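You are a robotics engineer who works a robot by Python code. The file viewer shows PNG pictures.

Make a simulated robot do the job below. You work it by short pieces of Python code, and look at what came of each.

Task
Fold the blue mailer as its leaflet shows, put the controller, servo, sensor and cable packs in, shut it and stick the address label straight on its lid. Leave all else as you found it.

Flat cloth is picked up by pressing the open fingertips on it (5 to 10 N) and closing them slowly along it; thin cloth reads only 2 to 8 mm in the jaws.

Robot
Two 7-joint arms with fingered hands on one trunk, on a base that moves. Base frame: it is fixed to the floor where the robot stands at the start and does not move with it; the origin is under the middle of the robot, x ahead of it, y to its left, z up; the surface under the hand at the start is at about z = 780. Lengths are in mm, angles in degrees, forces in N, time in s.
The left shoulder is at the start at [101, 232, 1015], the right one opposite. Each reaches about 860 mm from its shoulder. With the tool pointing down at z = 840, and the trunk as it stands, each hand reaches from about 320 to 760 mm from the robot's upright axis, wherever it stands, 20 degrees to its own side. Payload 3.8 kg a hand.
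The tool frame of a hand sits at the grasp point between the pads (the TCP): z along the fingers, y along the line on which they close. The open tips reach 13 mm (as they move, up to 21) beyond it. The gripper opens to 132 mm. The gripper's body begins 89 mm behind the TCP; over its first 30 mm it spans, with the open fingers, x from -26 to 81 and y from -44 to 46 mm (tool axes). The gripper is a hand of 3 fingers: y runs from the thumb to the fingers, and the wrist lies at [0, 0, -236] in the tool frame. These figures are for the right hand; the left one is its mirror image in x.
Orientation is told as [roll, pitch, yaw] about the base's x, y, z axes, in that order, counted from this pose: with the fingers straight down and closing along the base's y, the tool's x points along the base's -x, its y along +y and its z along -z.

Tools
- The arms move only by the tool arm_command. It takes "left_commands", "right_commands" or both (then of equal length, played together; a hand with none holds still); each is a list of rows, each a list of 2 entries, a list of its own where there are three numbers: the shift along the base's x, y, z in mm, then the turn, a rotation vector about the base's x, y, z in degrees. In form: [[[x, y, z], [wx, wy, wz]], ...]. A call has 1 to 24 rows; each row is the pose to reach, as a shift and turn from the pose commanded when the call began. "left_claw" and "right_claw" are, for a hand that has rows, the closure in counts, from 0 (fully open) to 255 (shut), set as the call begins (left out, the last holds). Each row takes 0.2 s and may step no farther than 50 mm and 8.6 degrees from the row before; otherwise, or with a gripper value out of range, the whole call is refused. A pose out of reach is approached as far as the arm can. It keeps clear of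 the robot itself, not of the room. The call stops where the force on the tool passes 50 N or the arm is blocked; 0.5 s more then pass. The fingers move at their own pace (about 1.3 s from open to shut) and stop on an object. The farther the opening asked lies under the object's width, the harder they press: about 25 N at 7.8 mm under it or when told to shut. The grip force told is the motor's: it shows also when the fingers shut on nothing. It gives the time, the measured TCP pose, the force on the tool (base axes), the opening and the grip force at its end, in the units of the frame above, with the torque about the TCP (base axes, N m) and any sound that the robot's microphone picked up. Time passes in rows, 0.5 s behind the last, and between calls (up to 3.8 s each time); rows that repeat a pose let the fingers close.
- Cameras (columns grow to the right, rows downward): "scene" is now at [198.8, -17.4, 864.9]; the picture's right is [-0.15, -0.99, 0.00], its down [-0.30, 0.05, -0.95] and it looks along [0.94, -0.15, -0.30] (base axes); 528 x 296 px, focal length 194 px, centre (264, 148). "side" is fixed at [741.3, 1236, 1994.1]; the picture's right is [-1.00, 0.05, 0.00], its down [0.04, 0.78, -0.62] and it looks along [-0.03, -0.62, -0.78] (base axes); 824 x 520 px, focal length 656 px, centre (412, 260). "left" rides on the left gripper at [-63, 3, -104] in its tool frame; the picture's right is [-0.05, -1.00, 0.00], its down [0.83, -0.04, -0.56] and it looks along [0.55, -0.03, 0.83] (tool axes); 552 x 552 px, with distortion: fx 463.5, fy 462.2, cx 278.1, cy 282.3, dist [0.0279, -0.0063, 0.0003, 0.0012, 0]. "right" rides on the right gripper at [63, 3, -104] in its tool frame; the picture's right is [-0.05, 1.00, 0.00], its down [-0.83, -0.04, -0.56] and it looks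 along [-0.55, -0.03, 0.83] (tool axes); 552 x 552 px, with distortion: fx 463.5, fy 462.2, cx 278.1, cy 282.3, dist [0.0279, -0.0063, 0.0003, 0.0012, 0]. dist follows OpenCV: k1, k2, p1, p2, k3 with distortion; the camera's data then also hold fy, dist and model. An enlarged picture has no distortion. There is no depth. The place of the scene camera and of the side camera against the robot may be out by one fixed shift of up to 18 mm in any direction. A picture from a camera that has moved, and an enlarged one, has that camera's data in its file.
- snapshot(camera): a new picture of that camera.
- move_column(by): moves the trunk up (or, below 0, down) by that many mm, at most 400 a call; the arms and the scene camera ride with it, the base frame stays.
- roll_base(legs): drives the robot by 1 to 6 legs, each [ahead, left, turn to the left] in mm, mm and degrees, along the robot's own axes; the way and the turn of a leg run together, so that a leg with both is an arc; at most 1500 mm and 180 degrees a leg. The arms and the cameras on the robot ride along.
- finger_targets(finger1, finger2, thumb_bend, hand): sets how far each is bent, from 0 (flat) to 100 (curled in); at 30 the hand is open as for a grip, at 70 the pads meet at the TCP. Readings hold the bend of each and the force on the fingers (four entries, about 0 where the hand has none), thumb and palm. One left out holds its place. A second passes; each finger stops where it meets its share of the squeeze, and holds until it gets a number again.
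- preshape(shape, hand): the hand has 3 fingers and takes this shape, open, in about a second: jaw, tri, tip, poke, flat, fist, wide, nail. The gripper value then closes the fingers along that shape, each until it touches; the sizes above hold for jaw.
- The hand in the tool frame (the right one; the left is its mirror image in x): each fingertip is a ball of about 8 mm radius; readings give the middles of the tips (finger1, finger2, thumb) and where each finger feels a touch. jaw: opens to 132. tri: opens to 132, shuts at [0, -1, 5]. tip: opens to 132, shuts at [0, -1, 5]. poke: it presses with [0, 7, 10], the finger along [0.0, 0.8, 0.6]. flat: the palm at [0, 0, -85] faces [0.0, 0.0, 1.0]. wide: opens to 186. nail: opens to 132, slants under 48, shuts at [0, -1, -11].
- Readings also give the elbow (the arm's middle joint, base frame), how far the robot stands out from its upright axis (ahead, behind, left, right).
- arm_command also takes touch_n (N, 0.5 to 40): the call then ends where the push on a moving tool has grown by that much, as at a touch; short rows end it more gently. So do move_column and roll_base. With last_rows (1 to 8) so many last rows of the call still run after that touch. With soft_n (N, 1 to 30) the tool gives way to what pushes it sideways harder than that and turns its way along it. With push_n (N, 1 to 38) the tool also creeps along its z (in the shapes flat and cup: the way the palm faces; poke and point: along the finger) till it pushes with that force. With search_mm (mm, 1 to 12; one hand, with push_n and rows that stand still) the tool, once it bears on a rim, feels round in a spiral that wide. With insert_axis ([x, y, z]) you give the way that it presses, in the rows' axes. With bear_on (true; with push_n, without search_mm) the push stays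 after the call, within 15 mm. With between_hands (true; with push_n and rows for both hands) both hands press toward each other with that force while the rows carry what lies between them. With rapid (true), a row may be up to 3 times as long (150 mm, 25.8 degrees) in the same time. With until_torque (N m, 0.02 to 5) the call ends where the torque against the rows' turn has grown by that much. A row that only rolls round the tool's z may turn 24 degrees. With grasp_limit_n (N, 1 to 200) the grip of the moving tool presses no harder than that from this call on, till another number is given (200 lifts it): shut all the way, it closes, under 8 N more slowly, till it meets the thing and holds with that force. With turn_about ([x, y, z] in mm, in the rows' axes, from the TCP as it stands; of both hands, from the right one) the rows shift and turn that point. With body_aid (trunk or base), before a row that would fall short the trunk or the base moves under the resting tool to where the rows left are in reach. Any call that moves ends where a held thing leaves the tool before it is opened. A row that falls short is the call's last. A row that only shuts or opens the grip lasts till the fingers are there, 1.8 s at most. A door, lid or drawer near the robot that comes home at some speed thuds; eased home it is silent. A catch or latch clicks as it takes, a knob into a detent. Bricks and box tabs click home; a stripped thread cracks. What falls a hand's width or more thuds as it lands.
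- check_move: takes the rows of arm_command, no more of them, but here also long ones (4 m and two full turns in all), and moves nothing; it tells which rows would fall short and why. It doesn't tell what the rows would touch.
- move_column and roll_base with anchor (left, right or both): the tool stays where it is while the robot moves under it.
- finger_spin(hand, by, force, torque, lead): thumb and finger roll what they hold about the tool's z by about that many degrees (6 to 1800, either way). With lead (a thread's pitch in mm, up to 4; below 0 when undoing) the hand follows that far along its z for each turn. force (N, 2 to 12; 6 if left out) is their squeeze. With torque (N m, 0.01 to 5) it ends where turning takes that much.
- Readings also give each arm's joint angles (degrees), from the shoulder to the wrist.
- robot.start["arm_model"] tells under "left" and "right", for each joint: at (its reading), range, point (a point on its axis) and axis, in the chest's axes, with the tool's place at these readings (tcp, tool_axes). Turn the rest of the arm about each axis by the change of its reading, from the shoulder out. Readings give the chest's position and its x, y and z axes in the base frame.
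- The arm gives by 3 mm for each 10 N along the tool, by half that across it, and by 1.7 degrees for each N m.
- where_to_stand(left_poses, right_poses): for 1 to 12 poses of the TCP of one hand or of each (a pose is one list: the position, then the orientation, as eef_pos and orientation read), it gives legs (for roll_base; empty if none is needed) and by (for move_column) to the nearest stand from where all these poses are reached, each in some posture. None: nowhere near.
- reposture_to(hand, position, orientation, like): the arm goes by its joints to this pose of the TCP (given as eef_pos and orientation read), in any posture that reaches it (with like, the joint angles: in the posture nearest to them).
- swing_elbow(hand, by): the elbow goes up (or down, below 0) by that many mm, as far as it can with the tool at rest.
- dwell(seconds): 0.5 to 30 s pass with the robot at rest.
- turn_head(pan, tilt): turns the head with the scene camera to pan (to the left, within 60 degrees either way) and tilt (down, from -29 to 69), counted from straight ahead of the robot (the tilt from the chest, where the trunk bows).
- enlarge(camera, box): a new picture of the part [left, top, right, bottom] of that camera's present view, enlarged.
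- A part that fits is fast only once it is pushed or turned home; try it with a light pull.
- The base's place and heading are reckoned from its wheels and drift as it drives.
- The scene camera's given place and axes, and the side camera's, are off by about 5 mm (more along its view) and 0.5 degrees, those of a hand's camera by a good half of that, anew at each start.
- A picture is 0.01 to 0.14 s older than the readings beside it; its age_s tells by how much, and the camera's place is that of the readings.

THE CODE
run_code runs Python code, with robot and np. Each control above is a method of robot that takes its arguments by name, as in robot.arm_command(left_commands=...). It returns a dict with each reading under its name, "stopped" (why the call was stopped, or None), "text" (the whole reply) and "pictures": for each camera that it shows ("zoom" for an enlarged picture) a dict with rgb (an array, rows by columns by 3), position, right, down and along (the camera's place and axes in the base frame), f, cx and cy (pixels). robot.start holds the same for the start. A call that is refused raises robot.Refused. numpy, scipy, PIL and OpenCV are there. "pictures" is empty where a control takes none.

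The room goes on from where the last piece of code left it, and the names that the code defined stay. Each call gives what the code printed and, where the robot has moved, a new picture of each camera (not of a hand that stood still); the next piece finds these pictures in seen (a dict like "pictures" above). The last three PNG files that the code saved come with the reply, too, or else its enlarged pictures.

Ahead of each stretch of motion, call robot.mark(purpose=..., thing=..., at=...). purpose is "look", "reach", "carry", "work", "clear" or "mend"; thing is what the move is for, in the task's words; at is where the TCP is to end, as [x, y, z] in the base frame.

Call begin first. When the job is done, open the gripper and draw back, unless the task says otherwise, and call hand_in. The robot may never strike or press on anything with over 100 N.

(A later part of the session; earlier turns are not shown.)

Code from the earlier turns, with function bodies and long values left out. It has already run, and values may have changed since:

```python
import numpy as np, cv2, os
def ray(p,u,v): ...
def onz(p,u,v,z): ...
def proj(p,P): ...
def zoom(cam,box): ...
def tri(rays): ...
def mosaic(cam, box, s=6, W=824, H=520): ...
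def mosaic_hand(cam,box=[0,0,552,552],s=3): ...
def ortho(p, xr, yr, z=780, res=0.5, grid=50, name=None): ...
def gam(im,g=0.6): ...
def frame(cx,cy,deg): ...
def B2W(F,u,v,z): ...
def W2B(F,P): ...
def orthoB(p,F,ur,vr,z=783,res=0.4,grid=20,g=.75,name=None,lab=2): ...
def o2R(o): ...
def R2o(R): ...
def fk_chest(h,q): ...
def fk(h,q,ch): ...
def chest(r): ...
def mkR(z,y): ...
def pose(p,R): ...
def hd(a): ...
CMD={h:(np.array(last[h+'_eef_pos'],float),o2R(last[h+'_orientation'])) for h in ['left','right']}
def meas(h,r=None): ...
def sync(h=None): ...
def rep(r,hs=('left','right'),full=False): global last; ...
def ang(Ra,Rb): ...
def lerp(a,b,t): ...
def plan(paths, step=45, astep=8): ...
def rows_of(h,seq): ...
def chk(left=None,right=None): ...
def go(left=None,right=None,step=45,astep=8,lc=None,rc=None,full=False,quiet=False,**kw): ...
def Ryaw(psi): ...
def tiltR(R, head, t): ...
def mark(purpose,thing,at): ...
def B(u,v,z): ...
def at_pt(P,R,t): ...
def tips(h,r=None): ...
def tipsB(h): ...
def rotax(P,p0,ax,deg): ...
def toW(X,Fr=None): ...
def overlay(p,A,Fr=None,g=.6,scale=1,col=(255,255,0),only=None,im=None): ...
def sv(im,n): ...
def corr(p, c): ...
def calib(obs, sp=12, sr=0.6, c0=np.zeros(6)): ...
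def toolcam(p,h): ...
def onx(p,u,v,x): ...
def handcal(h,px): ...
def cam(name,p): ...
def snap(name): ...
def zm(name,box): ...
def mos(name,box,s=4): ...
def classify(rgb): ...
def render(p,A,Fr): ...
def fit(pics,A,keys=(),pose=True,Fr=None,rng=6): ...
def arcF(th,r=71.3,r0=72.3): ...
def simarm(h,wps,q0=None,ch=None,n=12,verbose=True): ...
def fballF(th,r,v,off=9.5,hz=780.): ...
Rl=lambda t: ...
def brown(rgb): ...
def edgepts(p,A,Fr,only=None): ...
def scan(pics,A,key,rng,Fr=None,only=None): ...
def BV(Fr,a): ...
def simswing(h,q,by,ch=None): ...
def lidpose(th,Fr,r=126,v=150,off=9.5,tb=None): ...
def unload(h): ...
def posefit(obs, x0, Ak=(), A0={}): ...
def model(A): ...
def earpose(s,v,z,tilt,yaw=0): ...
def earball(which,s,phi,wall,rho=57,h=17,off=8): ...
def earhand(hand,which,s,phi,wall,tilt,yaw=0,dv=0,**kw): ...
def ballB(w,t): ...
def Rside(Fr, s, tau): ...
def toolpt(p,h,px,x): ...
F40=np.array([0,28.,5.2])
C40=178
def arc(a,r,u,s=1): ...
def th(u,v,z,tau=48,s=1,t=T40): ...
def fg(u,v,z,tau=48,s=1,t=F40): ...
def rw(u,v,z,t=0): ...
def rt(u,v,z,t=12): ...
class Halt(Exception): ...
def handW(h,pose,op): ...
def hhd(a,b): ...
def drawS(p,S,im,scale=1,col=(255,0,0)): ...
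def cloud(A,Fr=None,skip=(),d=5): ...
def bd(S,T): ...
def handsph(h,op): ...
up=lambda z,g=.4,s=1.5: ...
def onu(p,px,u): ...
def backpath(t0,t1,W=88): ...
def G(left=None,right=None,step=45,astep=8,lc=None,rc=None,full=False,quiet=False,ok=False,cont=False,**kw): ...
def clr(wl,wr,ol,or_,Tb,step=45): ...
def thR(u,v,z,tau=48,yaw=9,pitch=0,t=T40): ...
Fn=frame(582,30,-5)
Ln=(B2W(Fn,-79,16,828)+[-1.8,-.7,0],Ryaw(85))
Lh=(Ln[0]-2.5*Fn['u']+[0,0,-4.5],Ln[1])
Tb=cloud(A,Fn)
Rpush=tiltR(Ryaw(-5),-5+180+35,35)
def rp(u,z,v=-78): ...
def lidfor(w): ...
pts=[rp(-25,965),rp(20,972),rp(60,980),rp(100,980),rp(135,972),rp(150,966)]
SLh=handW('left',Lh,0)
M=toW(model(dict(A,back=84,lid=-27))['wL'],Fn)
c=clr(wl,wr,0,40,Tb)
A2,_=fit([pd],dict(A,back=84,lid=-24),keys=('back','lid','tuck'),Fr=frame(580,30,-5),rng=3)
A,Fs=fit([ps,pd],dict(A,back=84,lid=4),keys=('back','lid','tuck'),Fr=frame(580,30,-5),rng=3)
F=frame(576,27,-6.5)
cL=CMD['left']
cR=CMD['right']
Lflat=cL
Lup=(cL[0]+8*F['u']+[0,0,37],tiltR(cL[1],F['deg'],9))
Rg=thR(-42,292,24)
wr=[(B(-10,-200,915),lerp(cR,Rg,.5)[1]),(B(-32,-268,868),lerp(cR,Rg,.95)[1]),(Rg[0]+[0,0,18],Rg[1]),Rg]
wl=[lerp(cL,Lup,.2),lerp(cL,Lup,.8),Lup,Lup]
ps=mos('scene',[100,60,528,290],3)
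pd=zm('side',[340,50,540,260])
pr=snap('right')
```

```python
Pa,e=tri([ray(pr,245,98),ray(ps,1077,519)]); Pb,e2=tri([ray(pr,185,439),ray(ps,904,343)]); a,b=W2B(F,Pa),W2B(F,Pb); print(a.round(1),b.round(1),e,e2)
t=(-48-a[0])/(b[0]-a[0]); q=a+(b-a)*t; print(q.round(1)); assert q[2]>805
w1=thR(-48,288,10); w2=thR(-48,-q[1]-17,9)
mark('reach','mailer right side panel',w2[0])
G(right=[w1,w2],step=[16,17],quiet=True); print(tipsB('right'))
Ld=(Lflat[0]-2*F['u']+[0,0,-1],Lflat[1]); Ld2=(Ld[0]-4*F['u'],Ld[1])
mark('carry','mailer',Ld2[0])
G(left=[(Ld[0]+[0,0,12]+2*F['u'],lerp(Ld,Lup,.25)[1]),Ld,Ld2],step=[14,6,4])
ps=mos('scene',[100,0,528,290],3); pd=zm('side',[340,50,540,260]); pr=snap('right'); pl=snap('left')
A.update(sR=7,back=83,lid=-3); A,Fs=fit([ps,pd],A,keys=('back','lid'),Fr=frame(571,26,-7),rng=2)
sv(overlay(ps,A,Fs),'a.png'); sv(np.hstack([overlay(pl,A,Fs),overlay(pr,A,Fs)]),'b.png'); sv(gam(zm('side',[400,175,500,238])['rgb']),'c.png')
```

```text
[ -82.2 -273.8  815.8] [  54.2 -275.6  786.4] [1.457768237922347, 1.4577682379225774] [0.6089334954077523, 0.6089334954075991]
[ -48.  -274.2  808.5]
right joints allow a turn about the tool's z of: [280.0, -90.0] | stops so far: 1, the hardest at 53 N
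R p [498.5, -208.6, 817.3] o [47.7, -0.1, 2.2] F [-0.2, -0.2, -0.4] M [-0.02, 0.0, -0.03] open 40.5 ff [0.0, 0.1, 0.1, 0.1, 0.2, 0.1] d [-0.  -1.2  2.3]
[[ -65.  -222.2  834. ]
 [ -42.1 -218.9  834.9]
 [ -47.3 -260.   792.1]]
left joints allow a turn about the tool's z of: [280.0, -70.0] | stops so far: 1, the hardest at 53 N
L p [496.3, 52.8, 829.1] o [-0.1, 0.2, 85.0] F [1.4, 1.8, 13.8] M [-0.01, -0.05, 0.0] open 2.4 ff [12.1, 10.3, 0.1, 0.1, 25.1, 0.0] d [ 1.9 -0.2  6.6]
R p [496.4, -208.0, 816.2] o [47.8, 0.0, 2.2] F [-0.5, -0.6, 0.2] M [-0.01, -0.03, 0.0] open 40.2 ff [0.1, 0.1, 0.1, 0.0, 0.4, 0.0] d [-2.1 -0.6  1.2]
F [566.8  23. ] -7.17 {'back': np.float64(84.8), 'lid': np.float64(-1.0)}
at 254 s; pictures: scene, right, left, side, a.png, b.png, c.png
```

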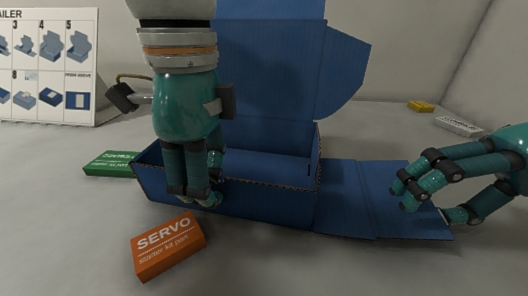

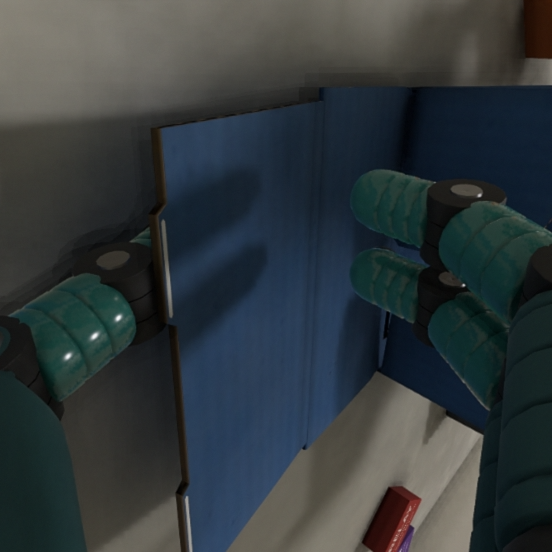

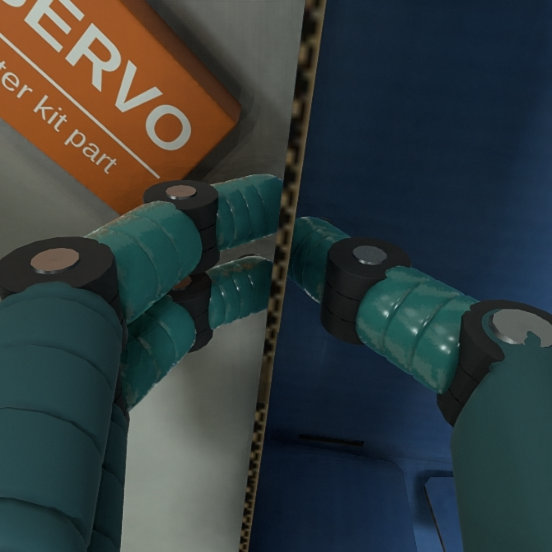

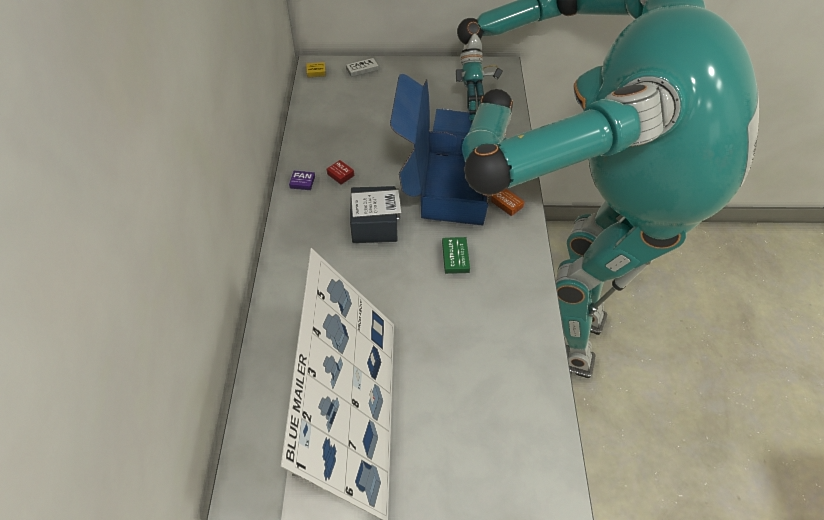

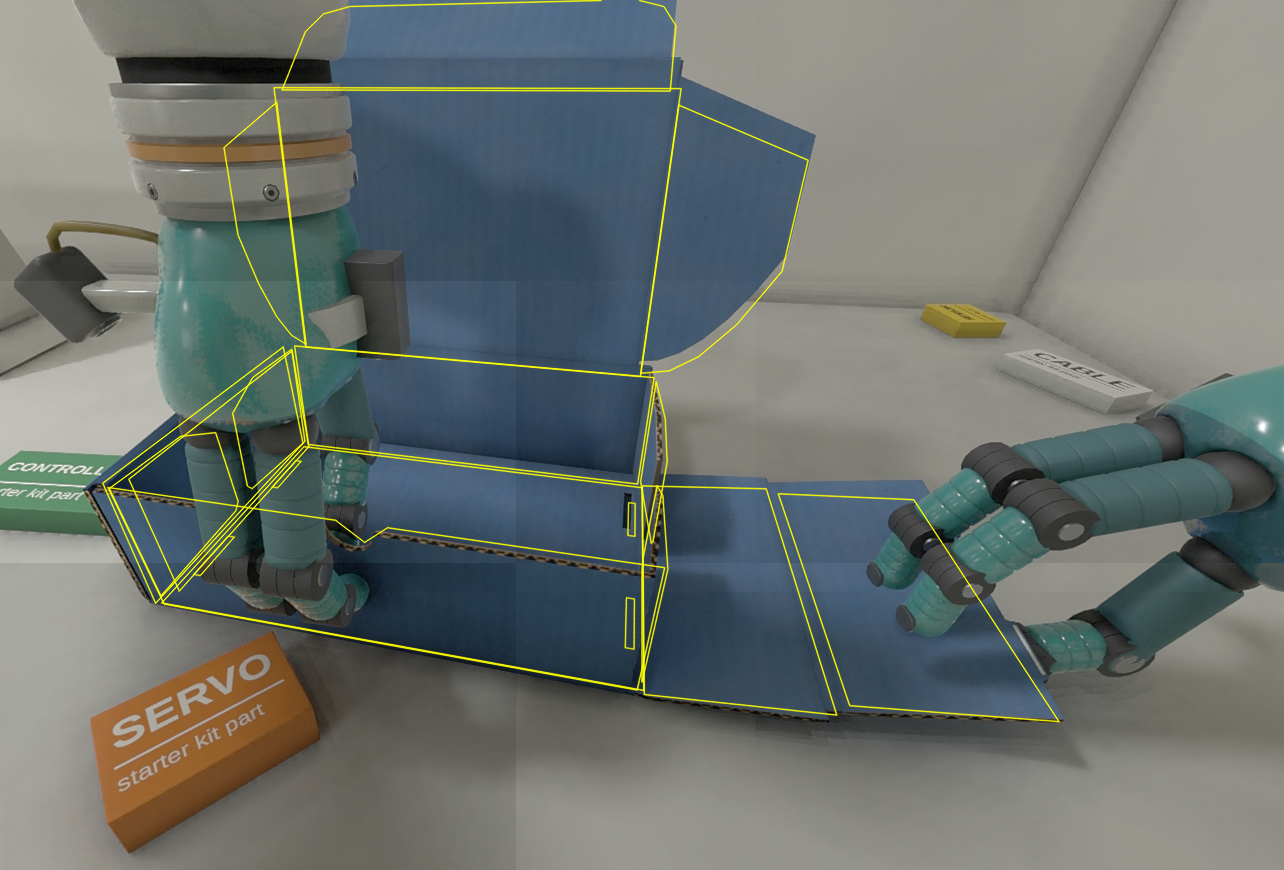

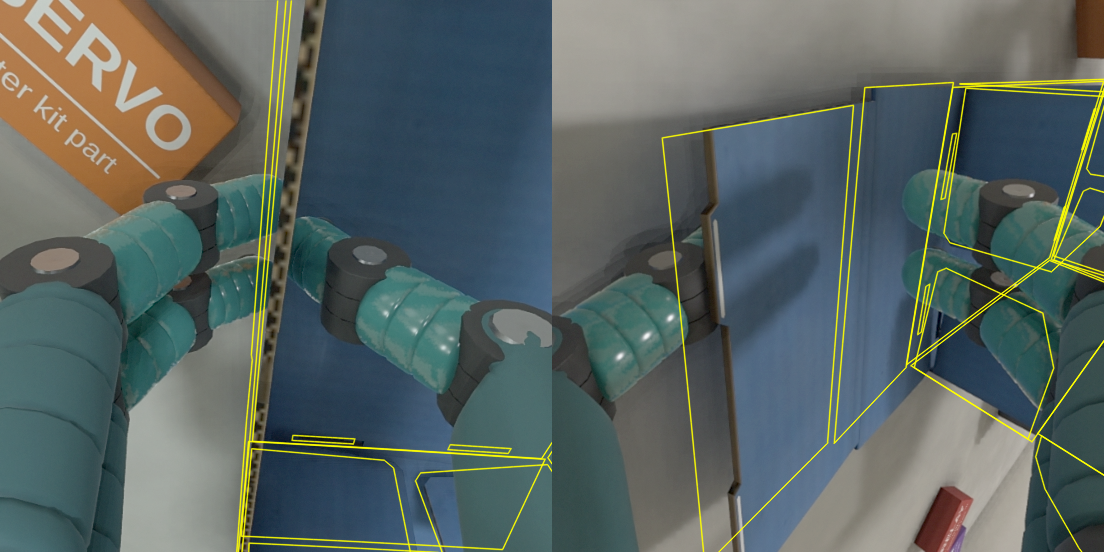

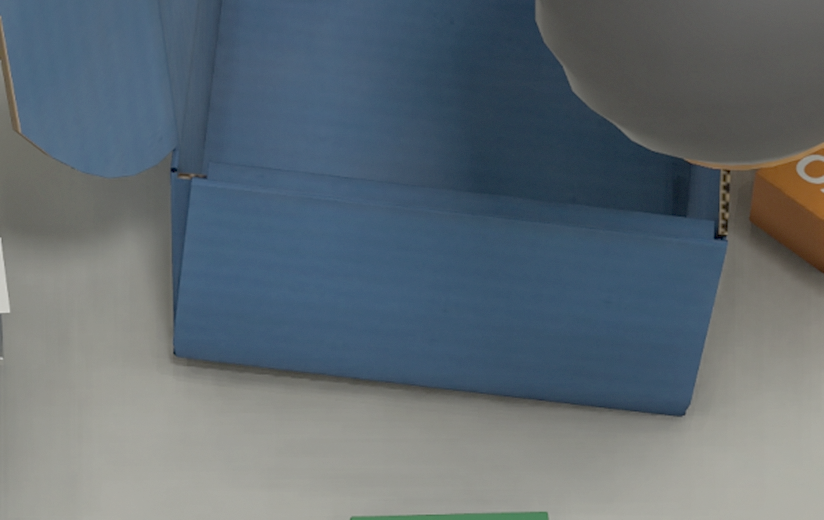

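```python
F=frame(571.5,28,-6.6); print(tipsB('right'))
Lh=(CMD['left'][0]+4*F['u']+[0,0,1],CMD['left'][1])
angs=[12,24,38,52,66,80,90,97]; rs=[135,132,130,129,128,128,128,128]; us=np.linspace(-44,-28,8)
wr=[thR(u,120+r*np.cos(np.radians(a)),r*np.sin(np.radians(a))-2,yaw=9-i) for i,(a,r,u) in enumerate(zip(angs,rs,us))]
A.update(back=85,lid=-4,front=90)
c=clr([Lh]*8,wr,0,40,cloud(A,F,skip=('sR','iR')),step=100); assert c[:,0].min()>15 and c[:,2].min()>10
mark('work','mailer right side wall',wr[-1][0])
G(left=[Lh]*8,right=wr,step=18)
print(tipsB('right'))
ps=mos('scene',[100,0,528,290],3); pd=zm('side',[340,50,540,260]); pr=snap('right'); pl=snap('left')
A.update(sR=91,iR=35); A,Fs=fit([ps,pd],A,keys=('back','lid','sR','iR'),Fr=frame(569,27,-6.6),rng=2)
sv(overlay(ps,A,Fs),'a.png'); sv(np.hstack([overlay(pl,A,Fs),overlay(pr,A,Fs)]),'b.png')
```

```text
[[ -62.1 -222.4  833. ]
 [ -39.2 -219.1  833.8]
 [ -45.  -259.8  792.1]]
[(181, -4, 20), (165, -4, 45), (144, -4, 72), (121, -4, 73), (94, -4, 60), (66, -4, 49), (46, -4, 46), (34, -4, 44)]
left joints allow a turn about the tool's z of: [280.0, -70.0] | right joints allow a turn about the tool's z of: [250.0, -120.0] | stops so far: 1, the hardest at 53 N
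L p [500.3, 53.0, 828.8] o [0.2, 0.2, 85.1] F [-2.7, 0.3, 11.1] M [0.03, 0.07, 0.0] open 2.4 ff [13.1, 10.8, 0.1, 0.1, 23.2, 0.1] d [1.9 0.4 5.3]
R p [531.8, -56.4, 934.0] o [47.6, 0.1, -4.5] F [0.3, -1.3, 0.6] M [-0.05, 0.0, -0.03] open 39.9 ff [0.0, 0.1, 0.0, 0.0, 1.8, 0.1] d [-1.2  0.4  3. ]
[[ -41.8  -66.2  950.7]
 [ -18.7  -65.5  951.5]
 [ -29.3 -105.4  909.9]]
F [569.   25.5] -7.68 {'back': np.float64(83.8), 'lid': np.float64(-3.8), 'sR': np.float64(91.0), 'iR': np.float64(30.5)}
at 258 s; pictures: scene, right, left, side, a.png, b.png
```

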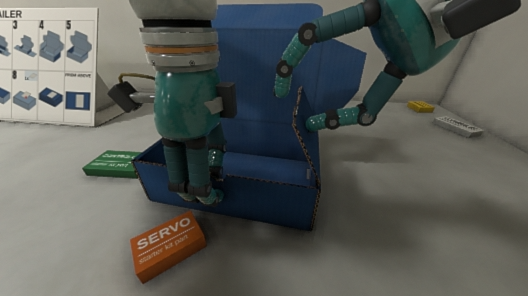

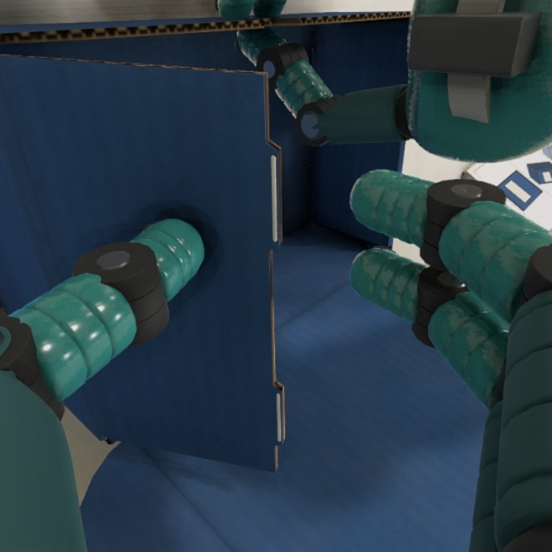

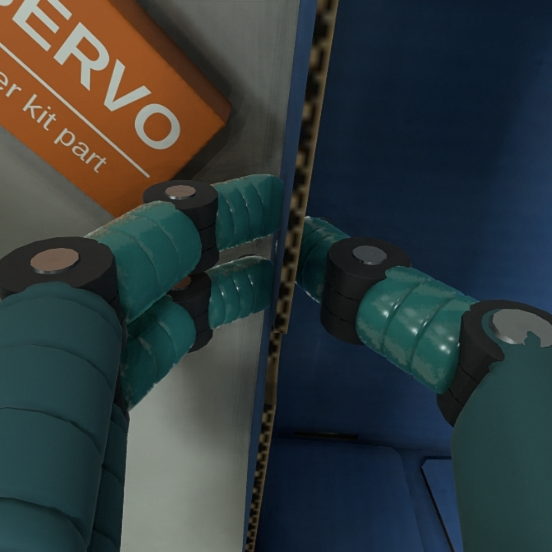

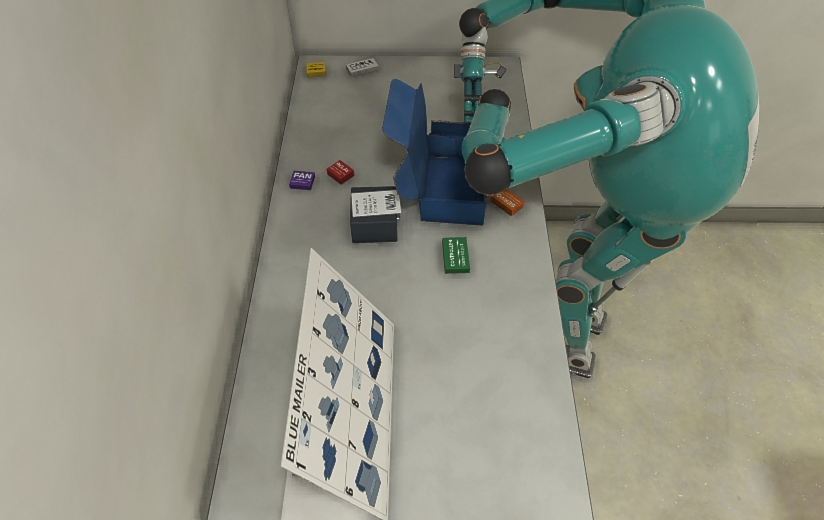

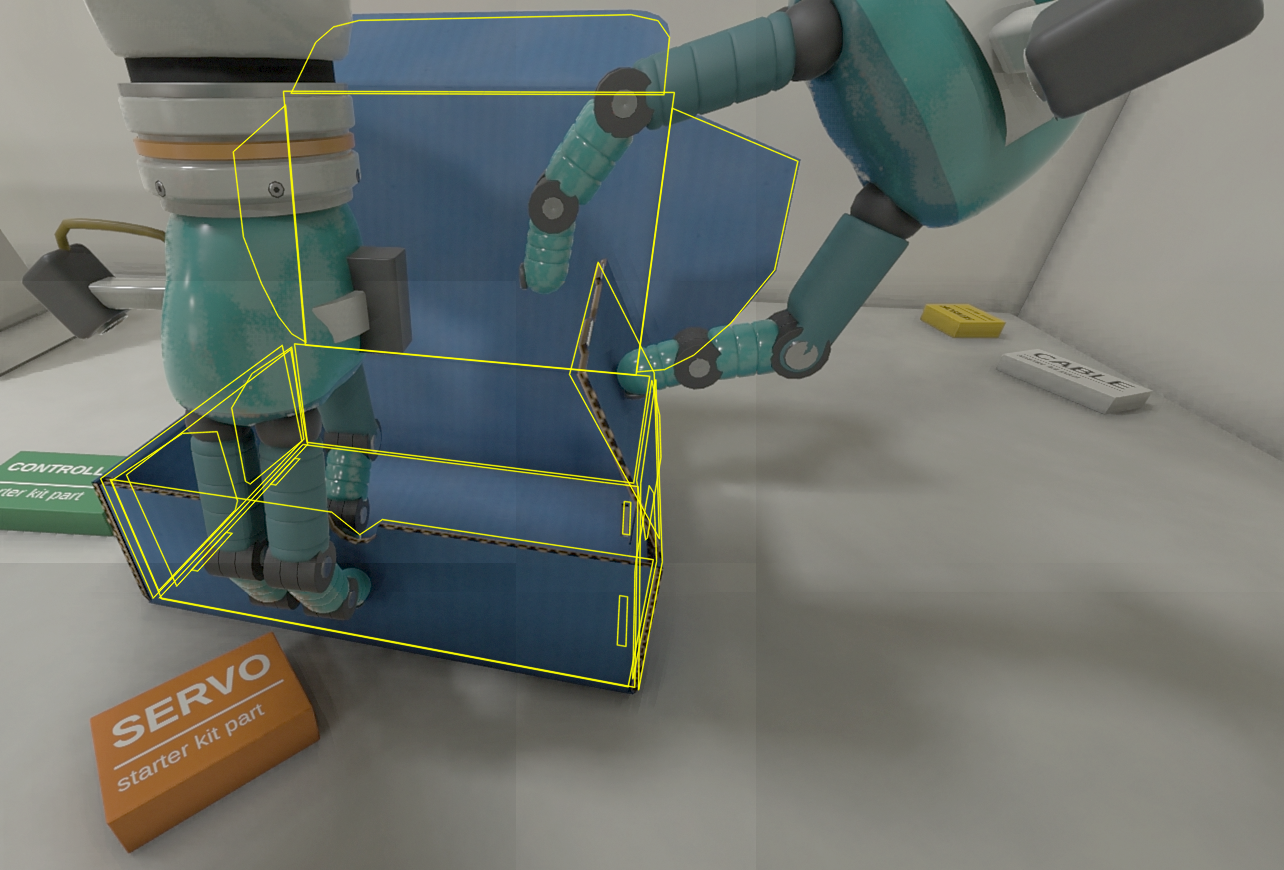

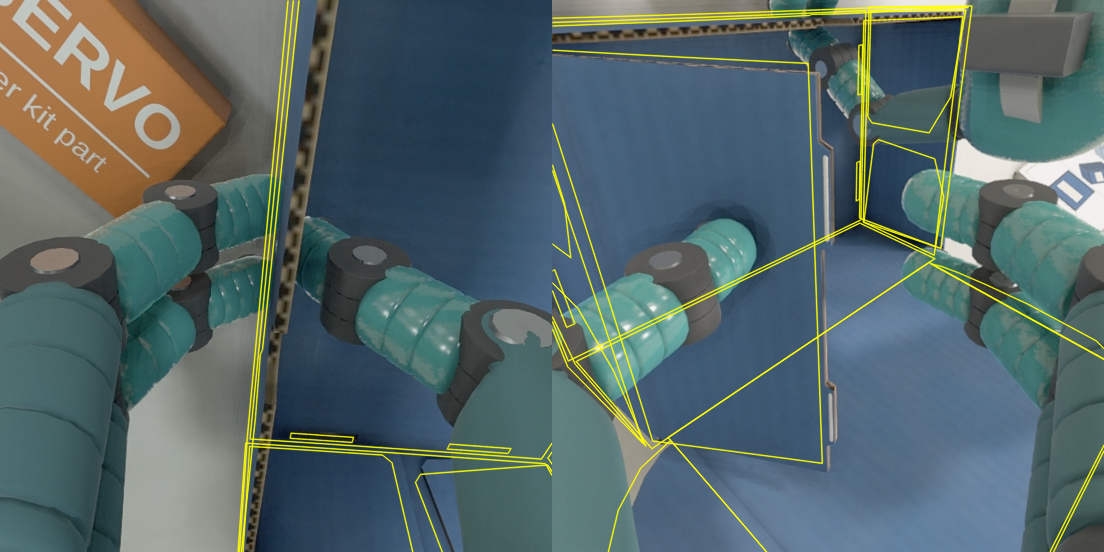

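```python
F=frame(572.6,26.2,-7.6)
def fgR(u,v,z,tau=48,yaw=0): return thR(u,v,z,tau,yaw,t=F40)
wr=[thR(-24,135,125,yaw=3),thR(-18,178,119,yaw=4),thR(-12,220,112,yaw=5),fgR(-6,220,143,yaw=5),fgR(-3,236,112,yaw=4)]
Lh=(CMD['left'][0]-1.5*F['u'],CMD['left'][1])
mark('reach','mailer right side wall',wr[-1][0])
G(left=[Lh]*5,right=wr,step=45,quiet=True); print(tipsB('right'))
ps=mos('scene',[230,40,460,260],3)
a=scan([ps],dict(A,iR=0),'sR',(35,75),Fr=Fs,only=('sR','iR')); sv(overlay(ps,dict(A,sR=a,iR=0),Fs),'b.png')
assert 50<a<66
wr=[fgR(-2,216,114,yaw=3),fgR(-1,182,123,yaw=2),fgR(0,146,125),fgR(0,114,118),thR(0,134,63,48,0),thR(0,134,60,28,0)]
mark('work','mailer right side wall',wr[-1][0])
G(right=wr,step=[25,20,20,18,13,15],astep=7,full=True); print(tipsB('right'))
ps=mos('scene',[230,100,400,260],5); pr=snap('right')
sv(gam(ps['rgb'],.5),'a.png'); sv(gam(pr['rgb'],.5),'c.png')
```

```text
left joints allow a turn about the tool's z of: [280.0, -70.0] | right joints allow a turn about the tool's z of: [270.0, -100.0] | stops so far: 1, the hardest at 53 N
L p [498.9, 52.5, 828.6] o [0.0, 0.2, 85.1] F [2.1, 0.6, 8.9] M [0.02, 0.0, 0.0] open 2.4 ff [12.1, 10.1, 0.0, 0.0, 24.2, 0.0] d [ 2.  -0.3  5.1]
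R p [535.0, -231.2, 880.9] o [48.2, -0.1, -3.7] F [0.6, 0.3, -0.4] M [0.01, -0.01, -0.03] open 39.8 ff [0.1, 0.0, 0.0, 0.0, 0.0, 0.1] d [-2.  -1.3  3.7]
[[ -16.1 -238.4  897.8]
 [   7.  -237.1  898.7]
 [  -2.1 -276.8  856.7]]
sR [(np.float64(54.0), 247, 28)]
right joints allow a turn about the tool's z of: [210.0, -130.0] | stops so far: 1, the hardest at 53 N
L p [499.2, 52.4, 828.6] o [0.0, 0.1, 85.3] F [2.5, 1.1, 9.3] M [0.01, 0.04, -0.01] open 2.4 ff [12.0, 9.7, 0.0, 0.1, 24.4, 0.1] d [ 2.3 -0.4  5.1]
   tips [[-12.0, 7.3, 4.8], [12.4, 7.5, 3.2], [-1.0, -5.7, 3.0]] bend [71.0, 70.0, 72.0] q [80.9, 69.5, -79.3, 131.8, -104.3, 76.6, 101.7] elbow [552.5, 338.9, 1143.3]
R p [557.7, -85.2, 863.9] o [28.0, -0.2, -7.9] F [0.0, -0.8, 3.0] M [0.05, -0.03, -0.03] open 39.8 ff [1.4, 1.5, 0.0, 0.1, 0.0, 0.0] d [-0.2 -1.2  4.7]
   tips [[11.3, 27.6, 5.5], [-11.7, 28.0, 5.1], [0.1, -29.2, 3.7]] bend [58.0, 58.0, 58.0] q [88.4, 32.1, -70.9, 87.2, 94.7, -64.7, -38.3] elbow [322.5, -393.2, 1093.1]
[[ -11.2  -85.4  872. ]
 [  11.8  -85.3  872.6]
 [  -0.2 -136.4  846.9]]
at 262 s; pictures: scene, right, side, b.png, a.png, c.png
```

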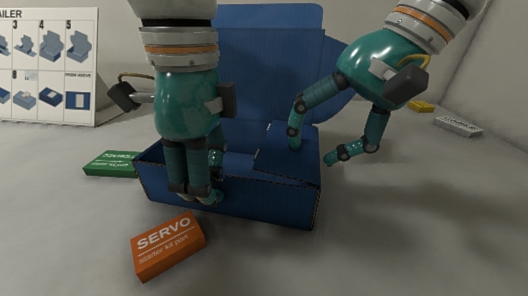

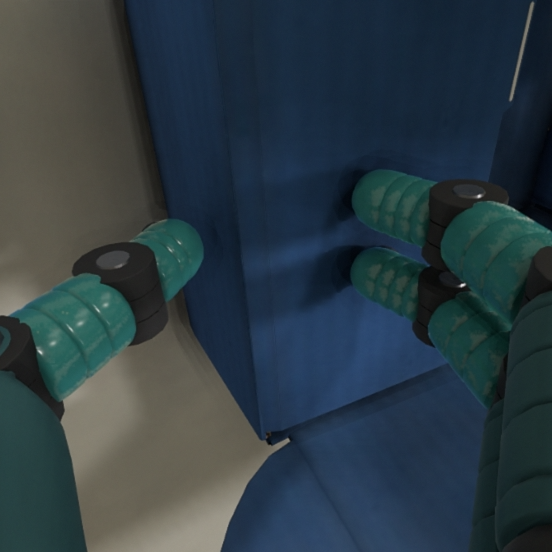

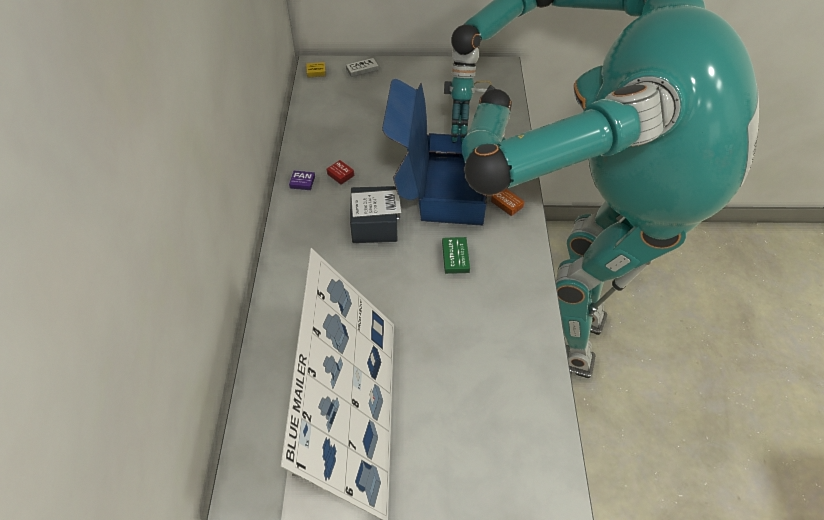

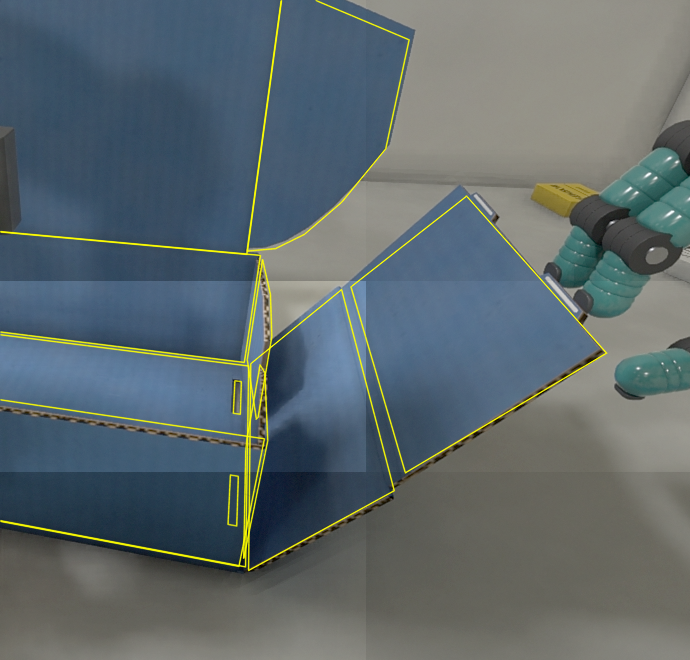

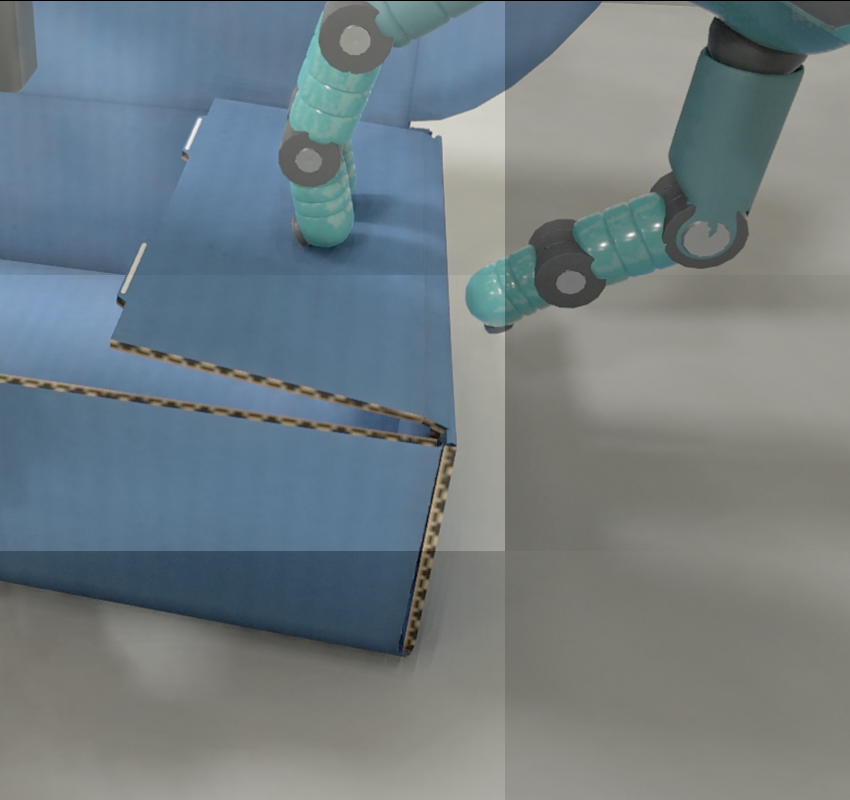

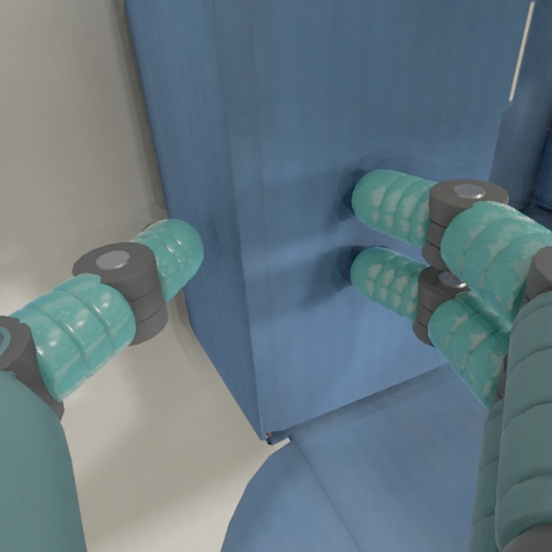

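```python
wr=[thR(-1,130.5,59,17,0),thR(-2,129,58,8,0),thR(-2,129,53,2,0)]
c=clr(None,wr,0,40,cloud(A,F,skip=('sR','iR')),step=100); assert c[:,0].min()>10
mark('work','mailer right side wall',wr[-1][0])
r=G(right=wr,step=9,astep=6,touch_n=9,ok=True,full=True); print(tipsB('right'))
ps=mos('scene',[230,100,400,260],5); pr=snap('right')
sv(gam(ps['rgb'],.5),'a.png'); sv(gam(pr['rgb'],.5),'c.png')
```

```text
[(58, -3, 5), (54, -3, 3), (53, -3, 2), (52, -3, 1), (49, -3, 1)]
right joints allow a turn about the tool's z of: [200.0, -140.0] | stops so far: 1, the hardest at 53 N
L p [498.9, 52.4, 828.6] o [0.0, 0.2, 85.3] F [1.6, 0.2, 9.4] M [0.02, 0.03, 0.05] open 2.4 ff [12.1, 9.9, 0.1, 0.1, 24.2, 0.0] d [ 2.  -0.4  5.1]
   tips [[-12.0, 7.3, 4.8], [12.4, 7.5, 3.2], [-1.0, -5.7, 3.0]] bend [71.0, 70.0, 72.0] q [81.0, 69.5, -79.3, 131.9, -104.3, 76.7, 101.7] elbow [554.2, 338.8, 1136.2]
R p [555.6, -73.3, 846.2] o [2.0, -0.1, -7.8] F [0.1, -0.5, 3.0] M [0.08, -0.07, -0.01] open 39.9 ff [0.9, 2.0, 0.0, 0.0, 0.0, 0.0] d [-1.6  0.5  5.7]
   tips [[11.3, 27.6, 5.5], [-12.6, 28.4, 5.1], [0.1, -29.2, 3.7]] bend [58.0, 58.0, 58.0] q [101.0, 18.1, -82.2, 78.2, 87.8, -78.5, -25.6] elbow [368.9, -309.5, 1133.5]
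[[ -14.9  -73.1  841.6]
 [   9.   -72.4  842.1]
 [  -3.9 -129.9  841.5]]
at 264 s; pictures: scene, right, side, a.png, c.png
```

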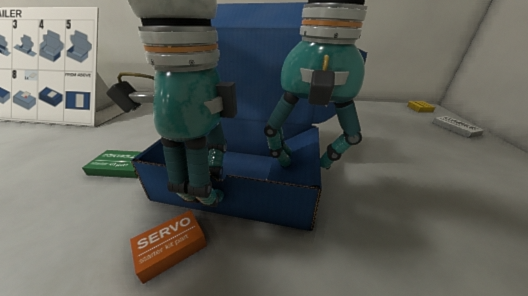

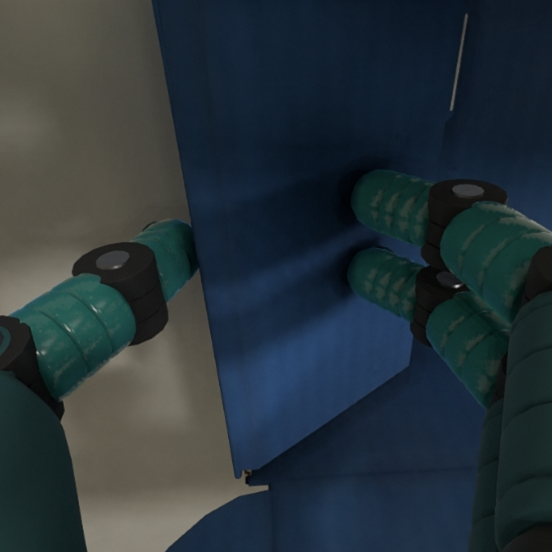

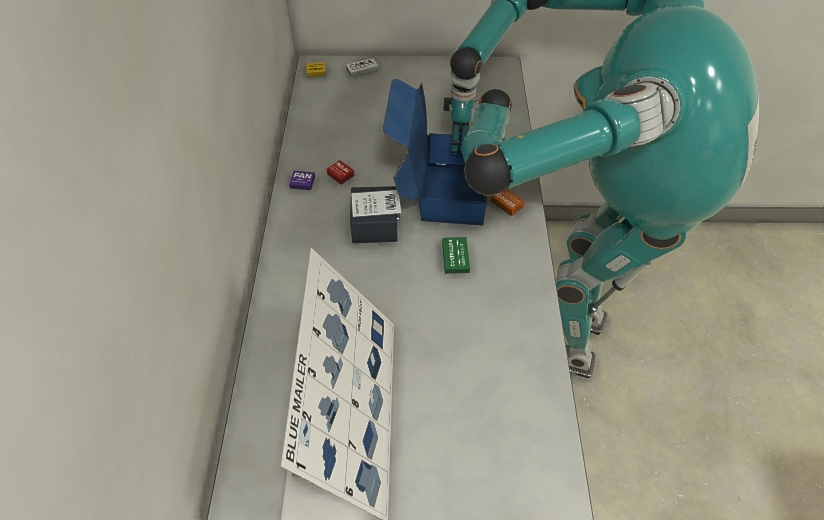

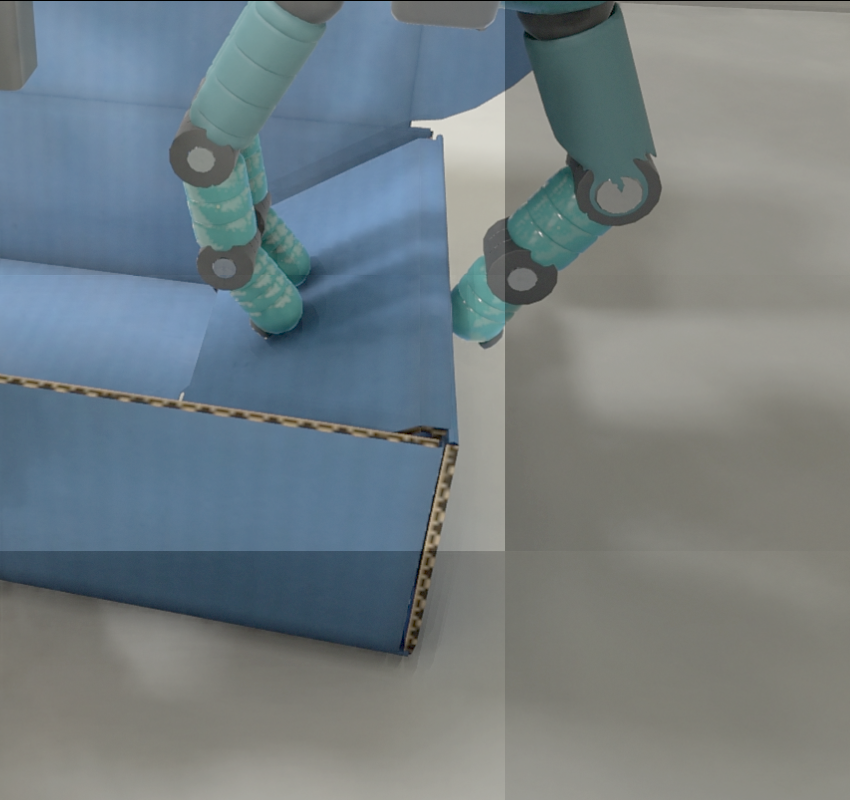

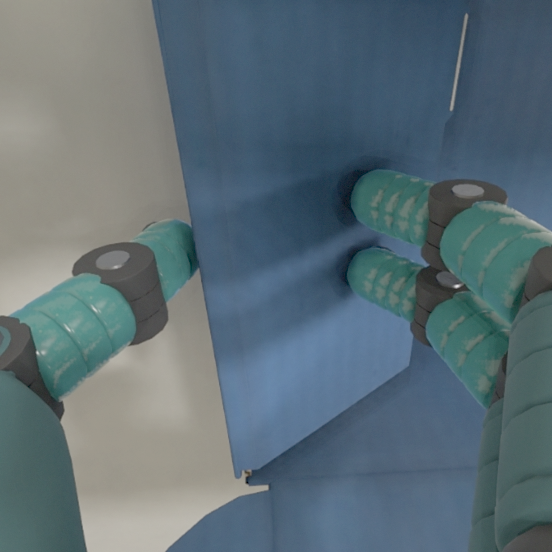

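```python
p0,Rv=CMD['right']; o=-F['v']
wr=[(p0+[0,0,-dz]+dv*o,Rv) for dz,dv in((7,2),(13,5),(18,8),(22,11),(25,13),(26,14),(26,14))]
mark('work','mailer right side wall',wr[-1][0])
r=G(right=wr,step=20,rc=255,grasp_limit_n=7,ok=True,full=True); print(tipsB('right'))
ps=mos('scene',[230,100,400,260],5); pr=snap('right'); pl=snap('left')
sv(gam(ps['rgb'],.5),'a.png'); sv(np.hstack([gam(pr['rgb'],.5),gam(zm('left',[270,350,552,552])['rgb'],.45)]),'c.png')
```

```text
STOPPED: stopped in row 5 (right hand): the held thing left the tool; the commanded pose is now the measured one
right joints allow a turn about the tool's z of: [200.0, -140.0] | stops so far: 1, the hardest at 53 N | stopped in row 5 (right hand): the held thing left the tool; the commanded pose is now the measured one
L p [498.4, 52.5, 828.1] o [-0.1, 0.2, 85.1] F [0.7, -0.6, -0.3] M [-0.02, 0.04, -0.01] open 2.5 ff [11.1, 9.6, 0.0, 0.0, 21.3, 0.0] d [ 1.5 -0.3  4.6]
   tips [[-12.0, 7.3, 4.8], [11.8, 8.6, 2.9], [-1.0, -5.7, 3.0]] bend [71.0, 70.0, 72.0] q [81.1, 69.6, -79.2, 132.1, -104.3, 76.7, 101.9] elbow [553.2, 336.8, 1141.9]
R p [555.8, -81.9, 825.5] o [1.9, 0.0, -7.8] F [-0.4, 1.2, 1.4] M [0.02, -0.02, 0.0] open 28.7 ff [1.3, 1.2, 0.1, 0.0, 2.2, 0.0] d [0. 0. 0.]
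   tips [[12.0, 23.4, 5.0], [-11.7, 22.8, 5.5], [0.3, -18.3, 2.9]] bend [61.0, 61.0, 63.0] q [98.9, 18.6, -83.1, 78.2, 86.1, -77.2, -26.3] elbow [366.3, -315.6, 1122.1]
[[ -14.3  -85.8  821.3]
 [   9.4  -86.4  820.8]
 [  -2.7 -127.6  822. ]]
at 266 s; pictures: scene, right, side, a.png, c.png
```

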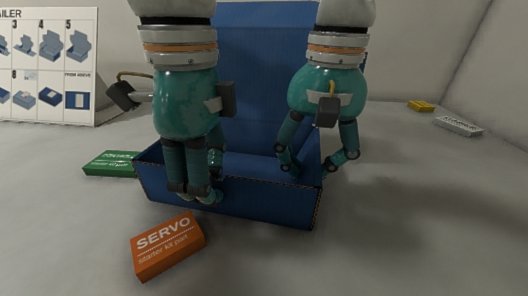

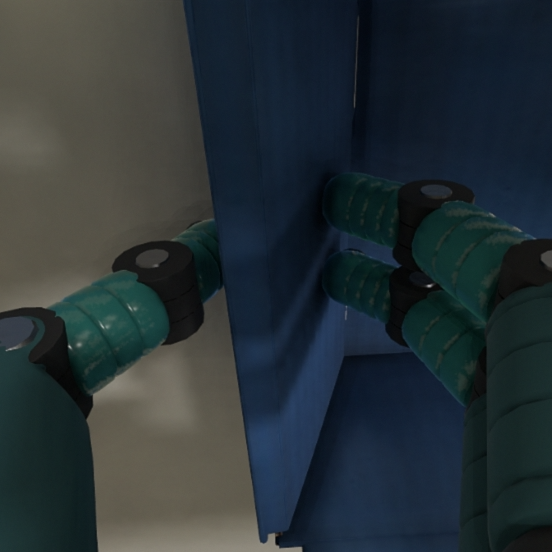

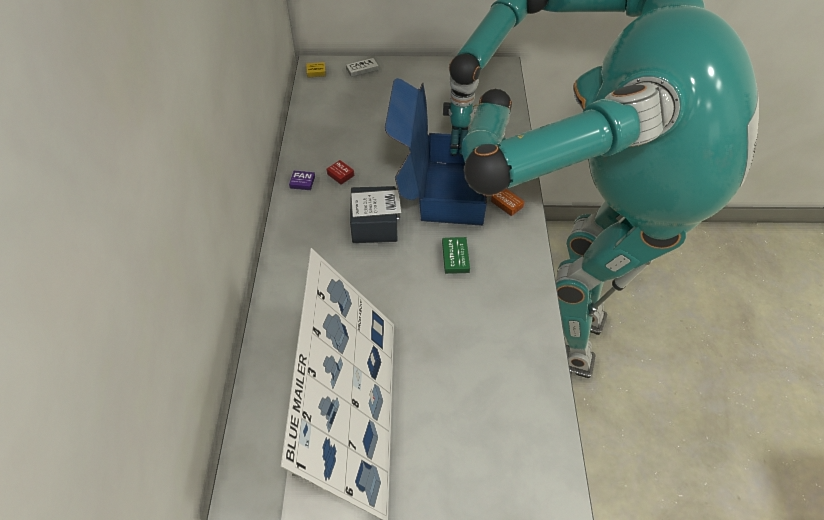

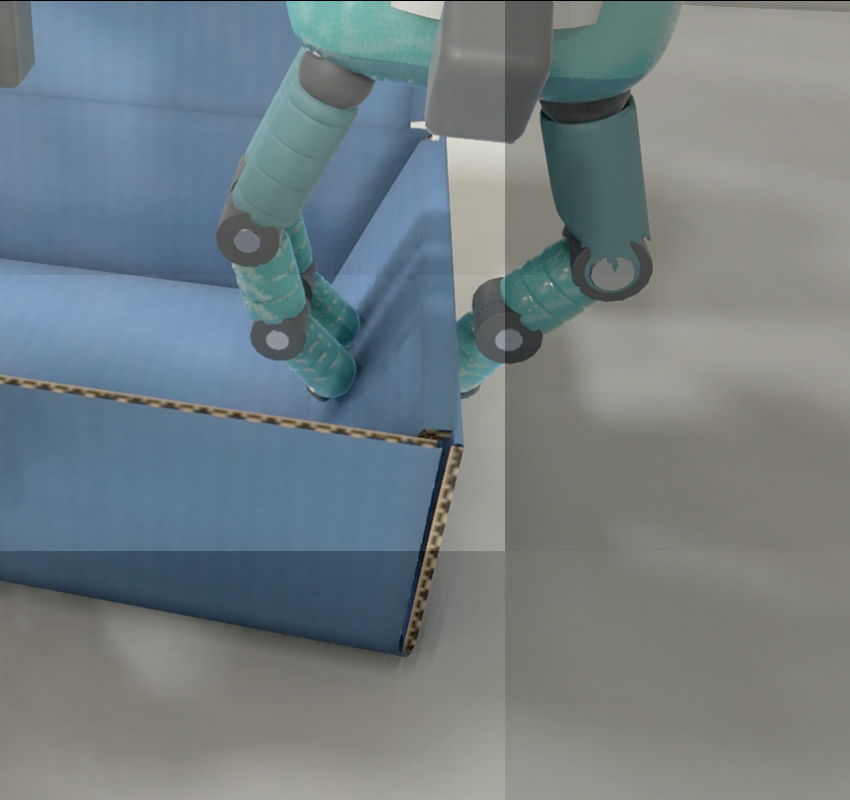

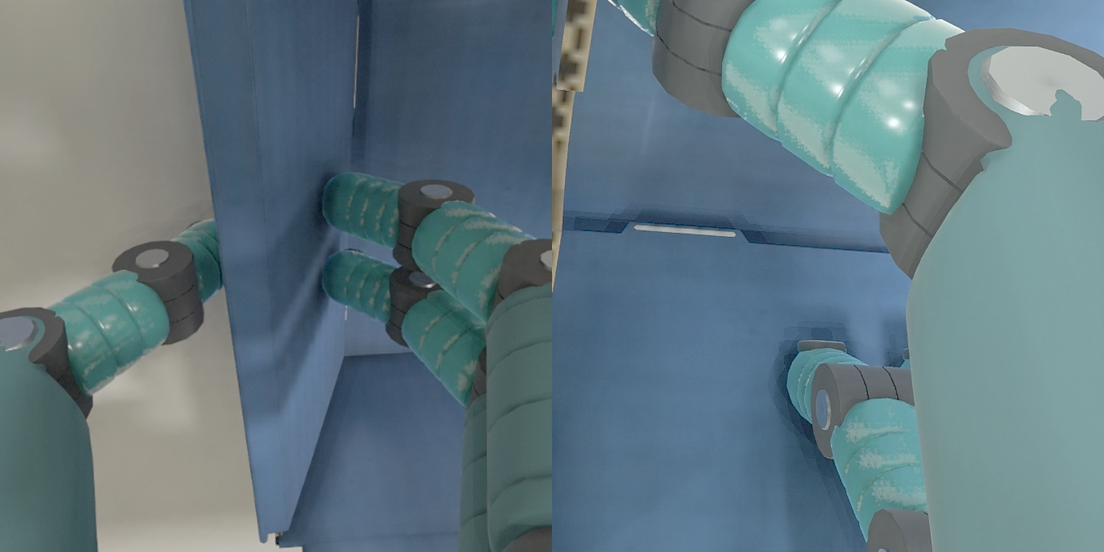

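```python
sync('left'); Lh=(CMD['left'][0]+[-1,0,-4.5],CMD['left'][1])
p0,_=CMD['right']
wr=[(p0+[0,0,-dz]+dv*o,Rv) for dz,dv in((4,3),(7,6),(9,8),(10,9.5),(10,10),(10,10),(10,10))]
mark('work','mailer right side wall',wr[-1][0])
r=G(left=[Lh]*7,right=wr,step=20,rc=255,ok=True,full=True); print(tipsB('right'))
ps=mos('scene',[230,100,400,260],5); pr=snap('right'); pl=snap('left')
sv(gam(ps['rgb'],.5),'a.png'); sv(np.hstack([gam(pr['rgb'],.5),gam(zm('left',[270,370,450,550])['rgb'],.45)]),'c.png')
```

```text
left joints allow a turn about the tool's z of: [280.0, -70.0] | right joints allow a turn about the tool's z of: [200.0, -140.0] | stops so far: 1, the hardest at 53 N
L p [499.5, 52.5, 828.0] o [-0.1, 0.2, 85.1] F [1.5, 1.6, 12.2] M [0.03, -0.01, -0.02] open 2.6 ff [11.9, 10.9, 0.0, 0.1, 23.3, 0.0] d [2.1 0.  4.4]
   tips [[-12.0, 7.3, 4.8], [11.7, 8.1, 3.2], [-1.0, -5.7, 3.0]] bend [71.0, 71.0, 72.0] q [80.9, 69.4, -79.2, 131.8, -104.4, 76.7, 101.8] elbow [556.1, 333.2, 1140.5]
R p [554.5, -85.8, 820.5] o [2.9, -0.2, -7.5] F [0.3, 7.1, 11.9] M [0.18, 0.0, 0.02] open 23.6 ff [6.5, 5.9, 0.0, 0.1, 2.6, 0.0] d [0. 6. 5.]
   tips [[11.7, 21.2, 5.1], [-12.5, 21.1, 4.2], [0.6, -14.4, 1.8]] bend [62.0, 63.0, 65.0] q [97.8, 19.4, -83.0, 78.3, 85.8, -76.2, -27.4] elbow [363.4, -322.2, 1117.2]
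[[ -14.9  -92.   816.4]
 [   9.3  -92.1  817.4]
 [  -3.7 -127.7  818. ]]
at 268 s; pictures: scene, right, side, a.png, c.png
```

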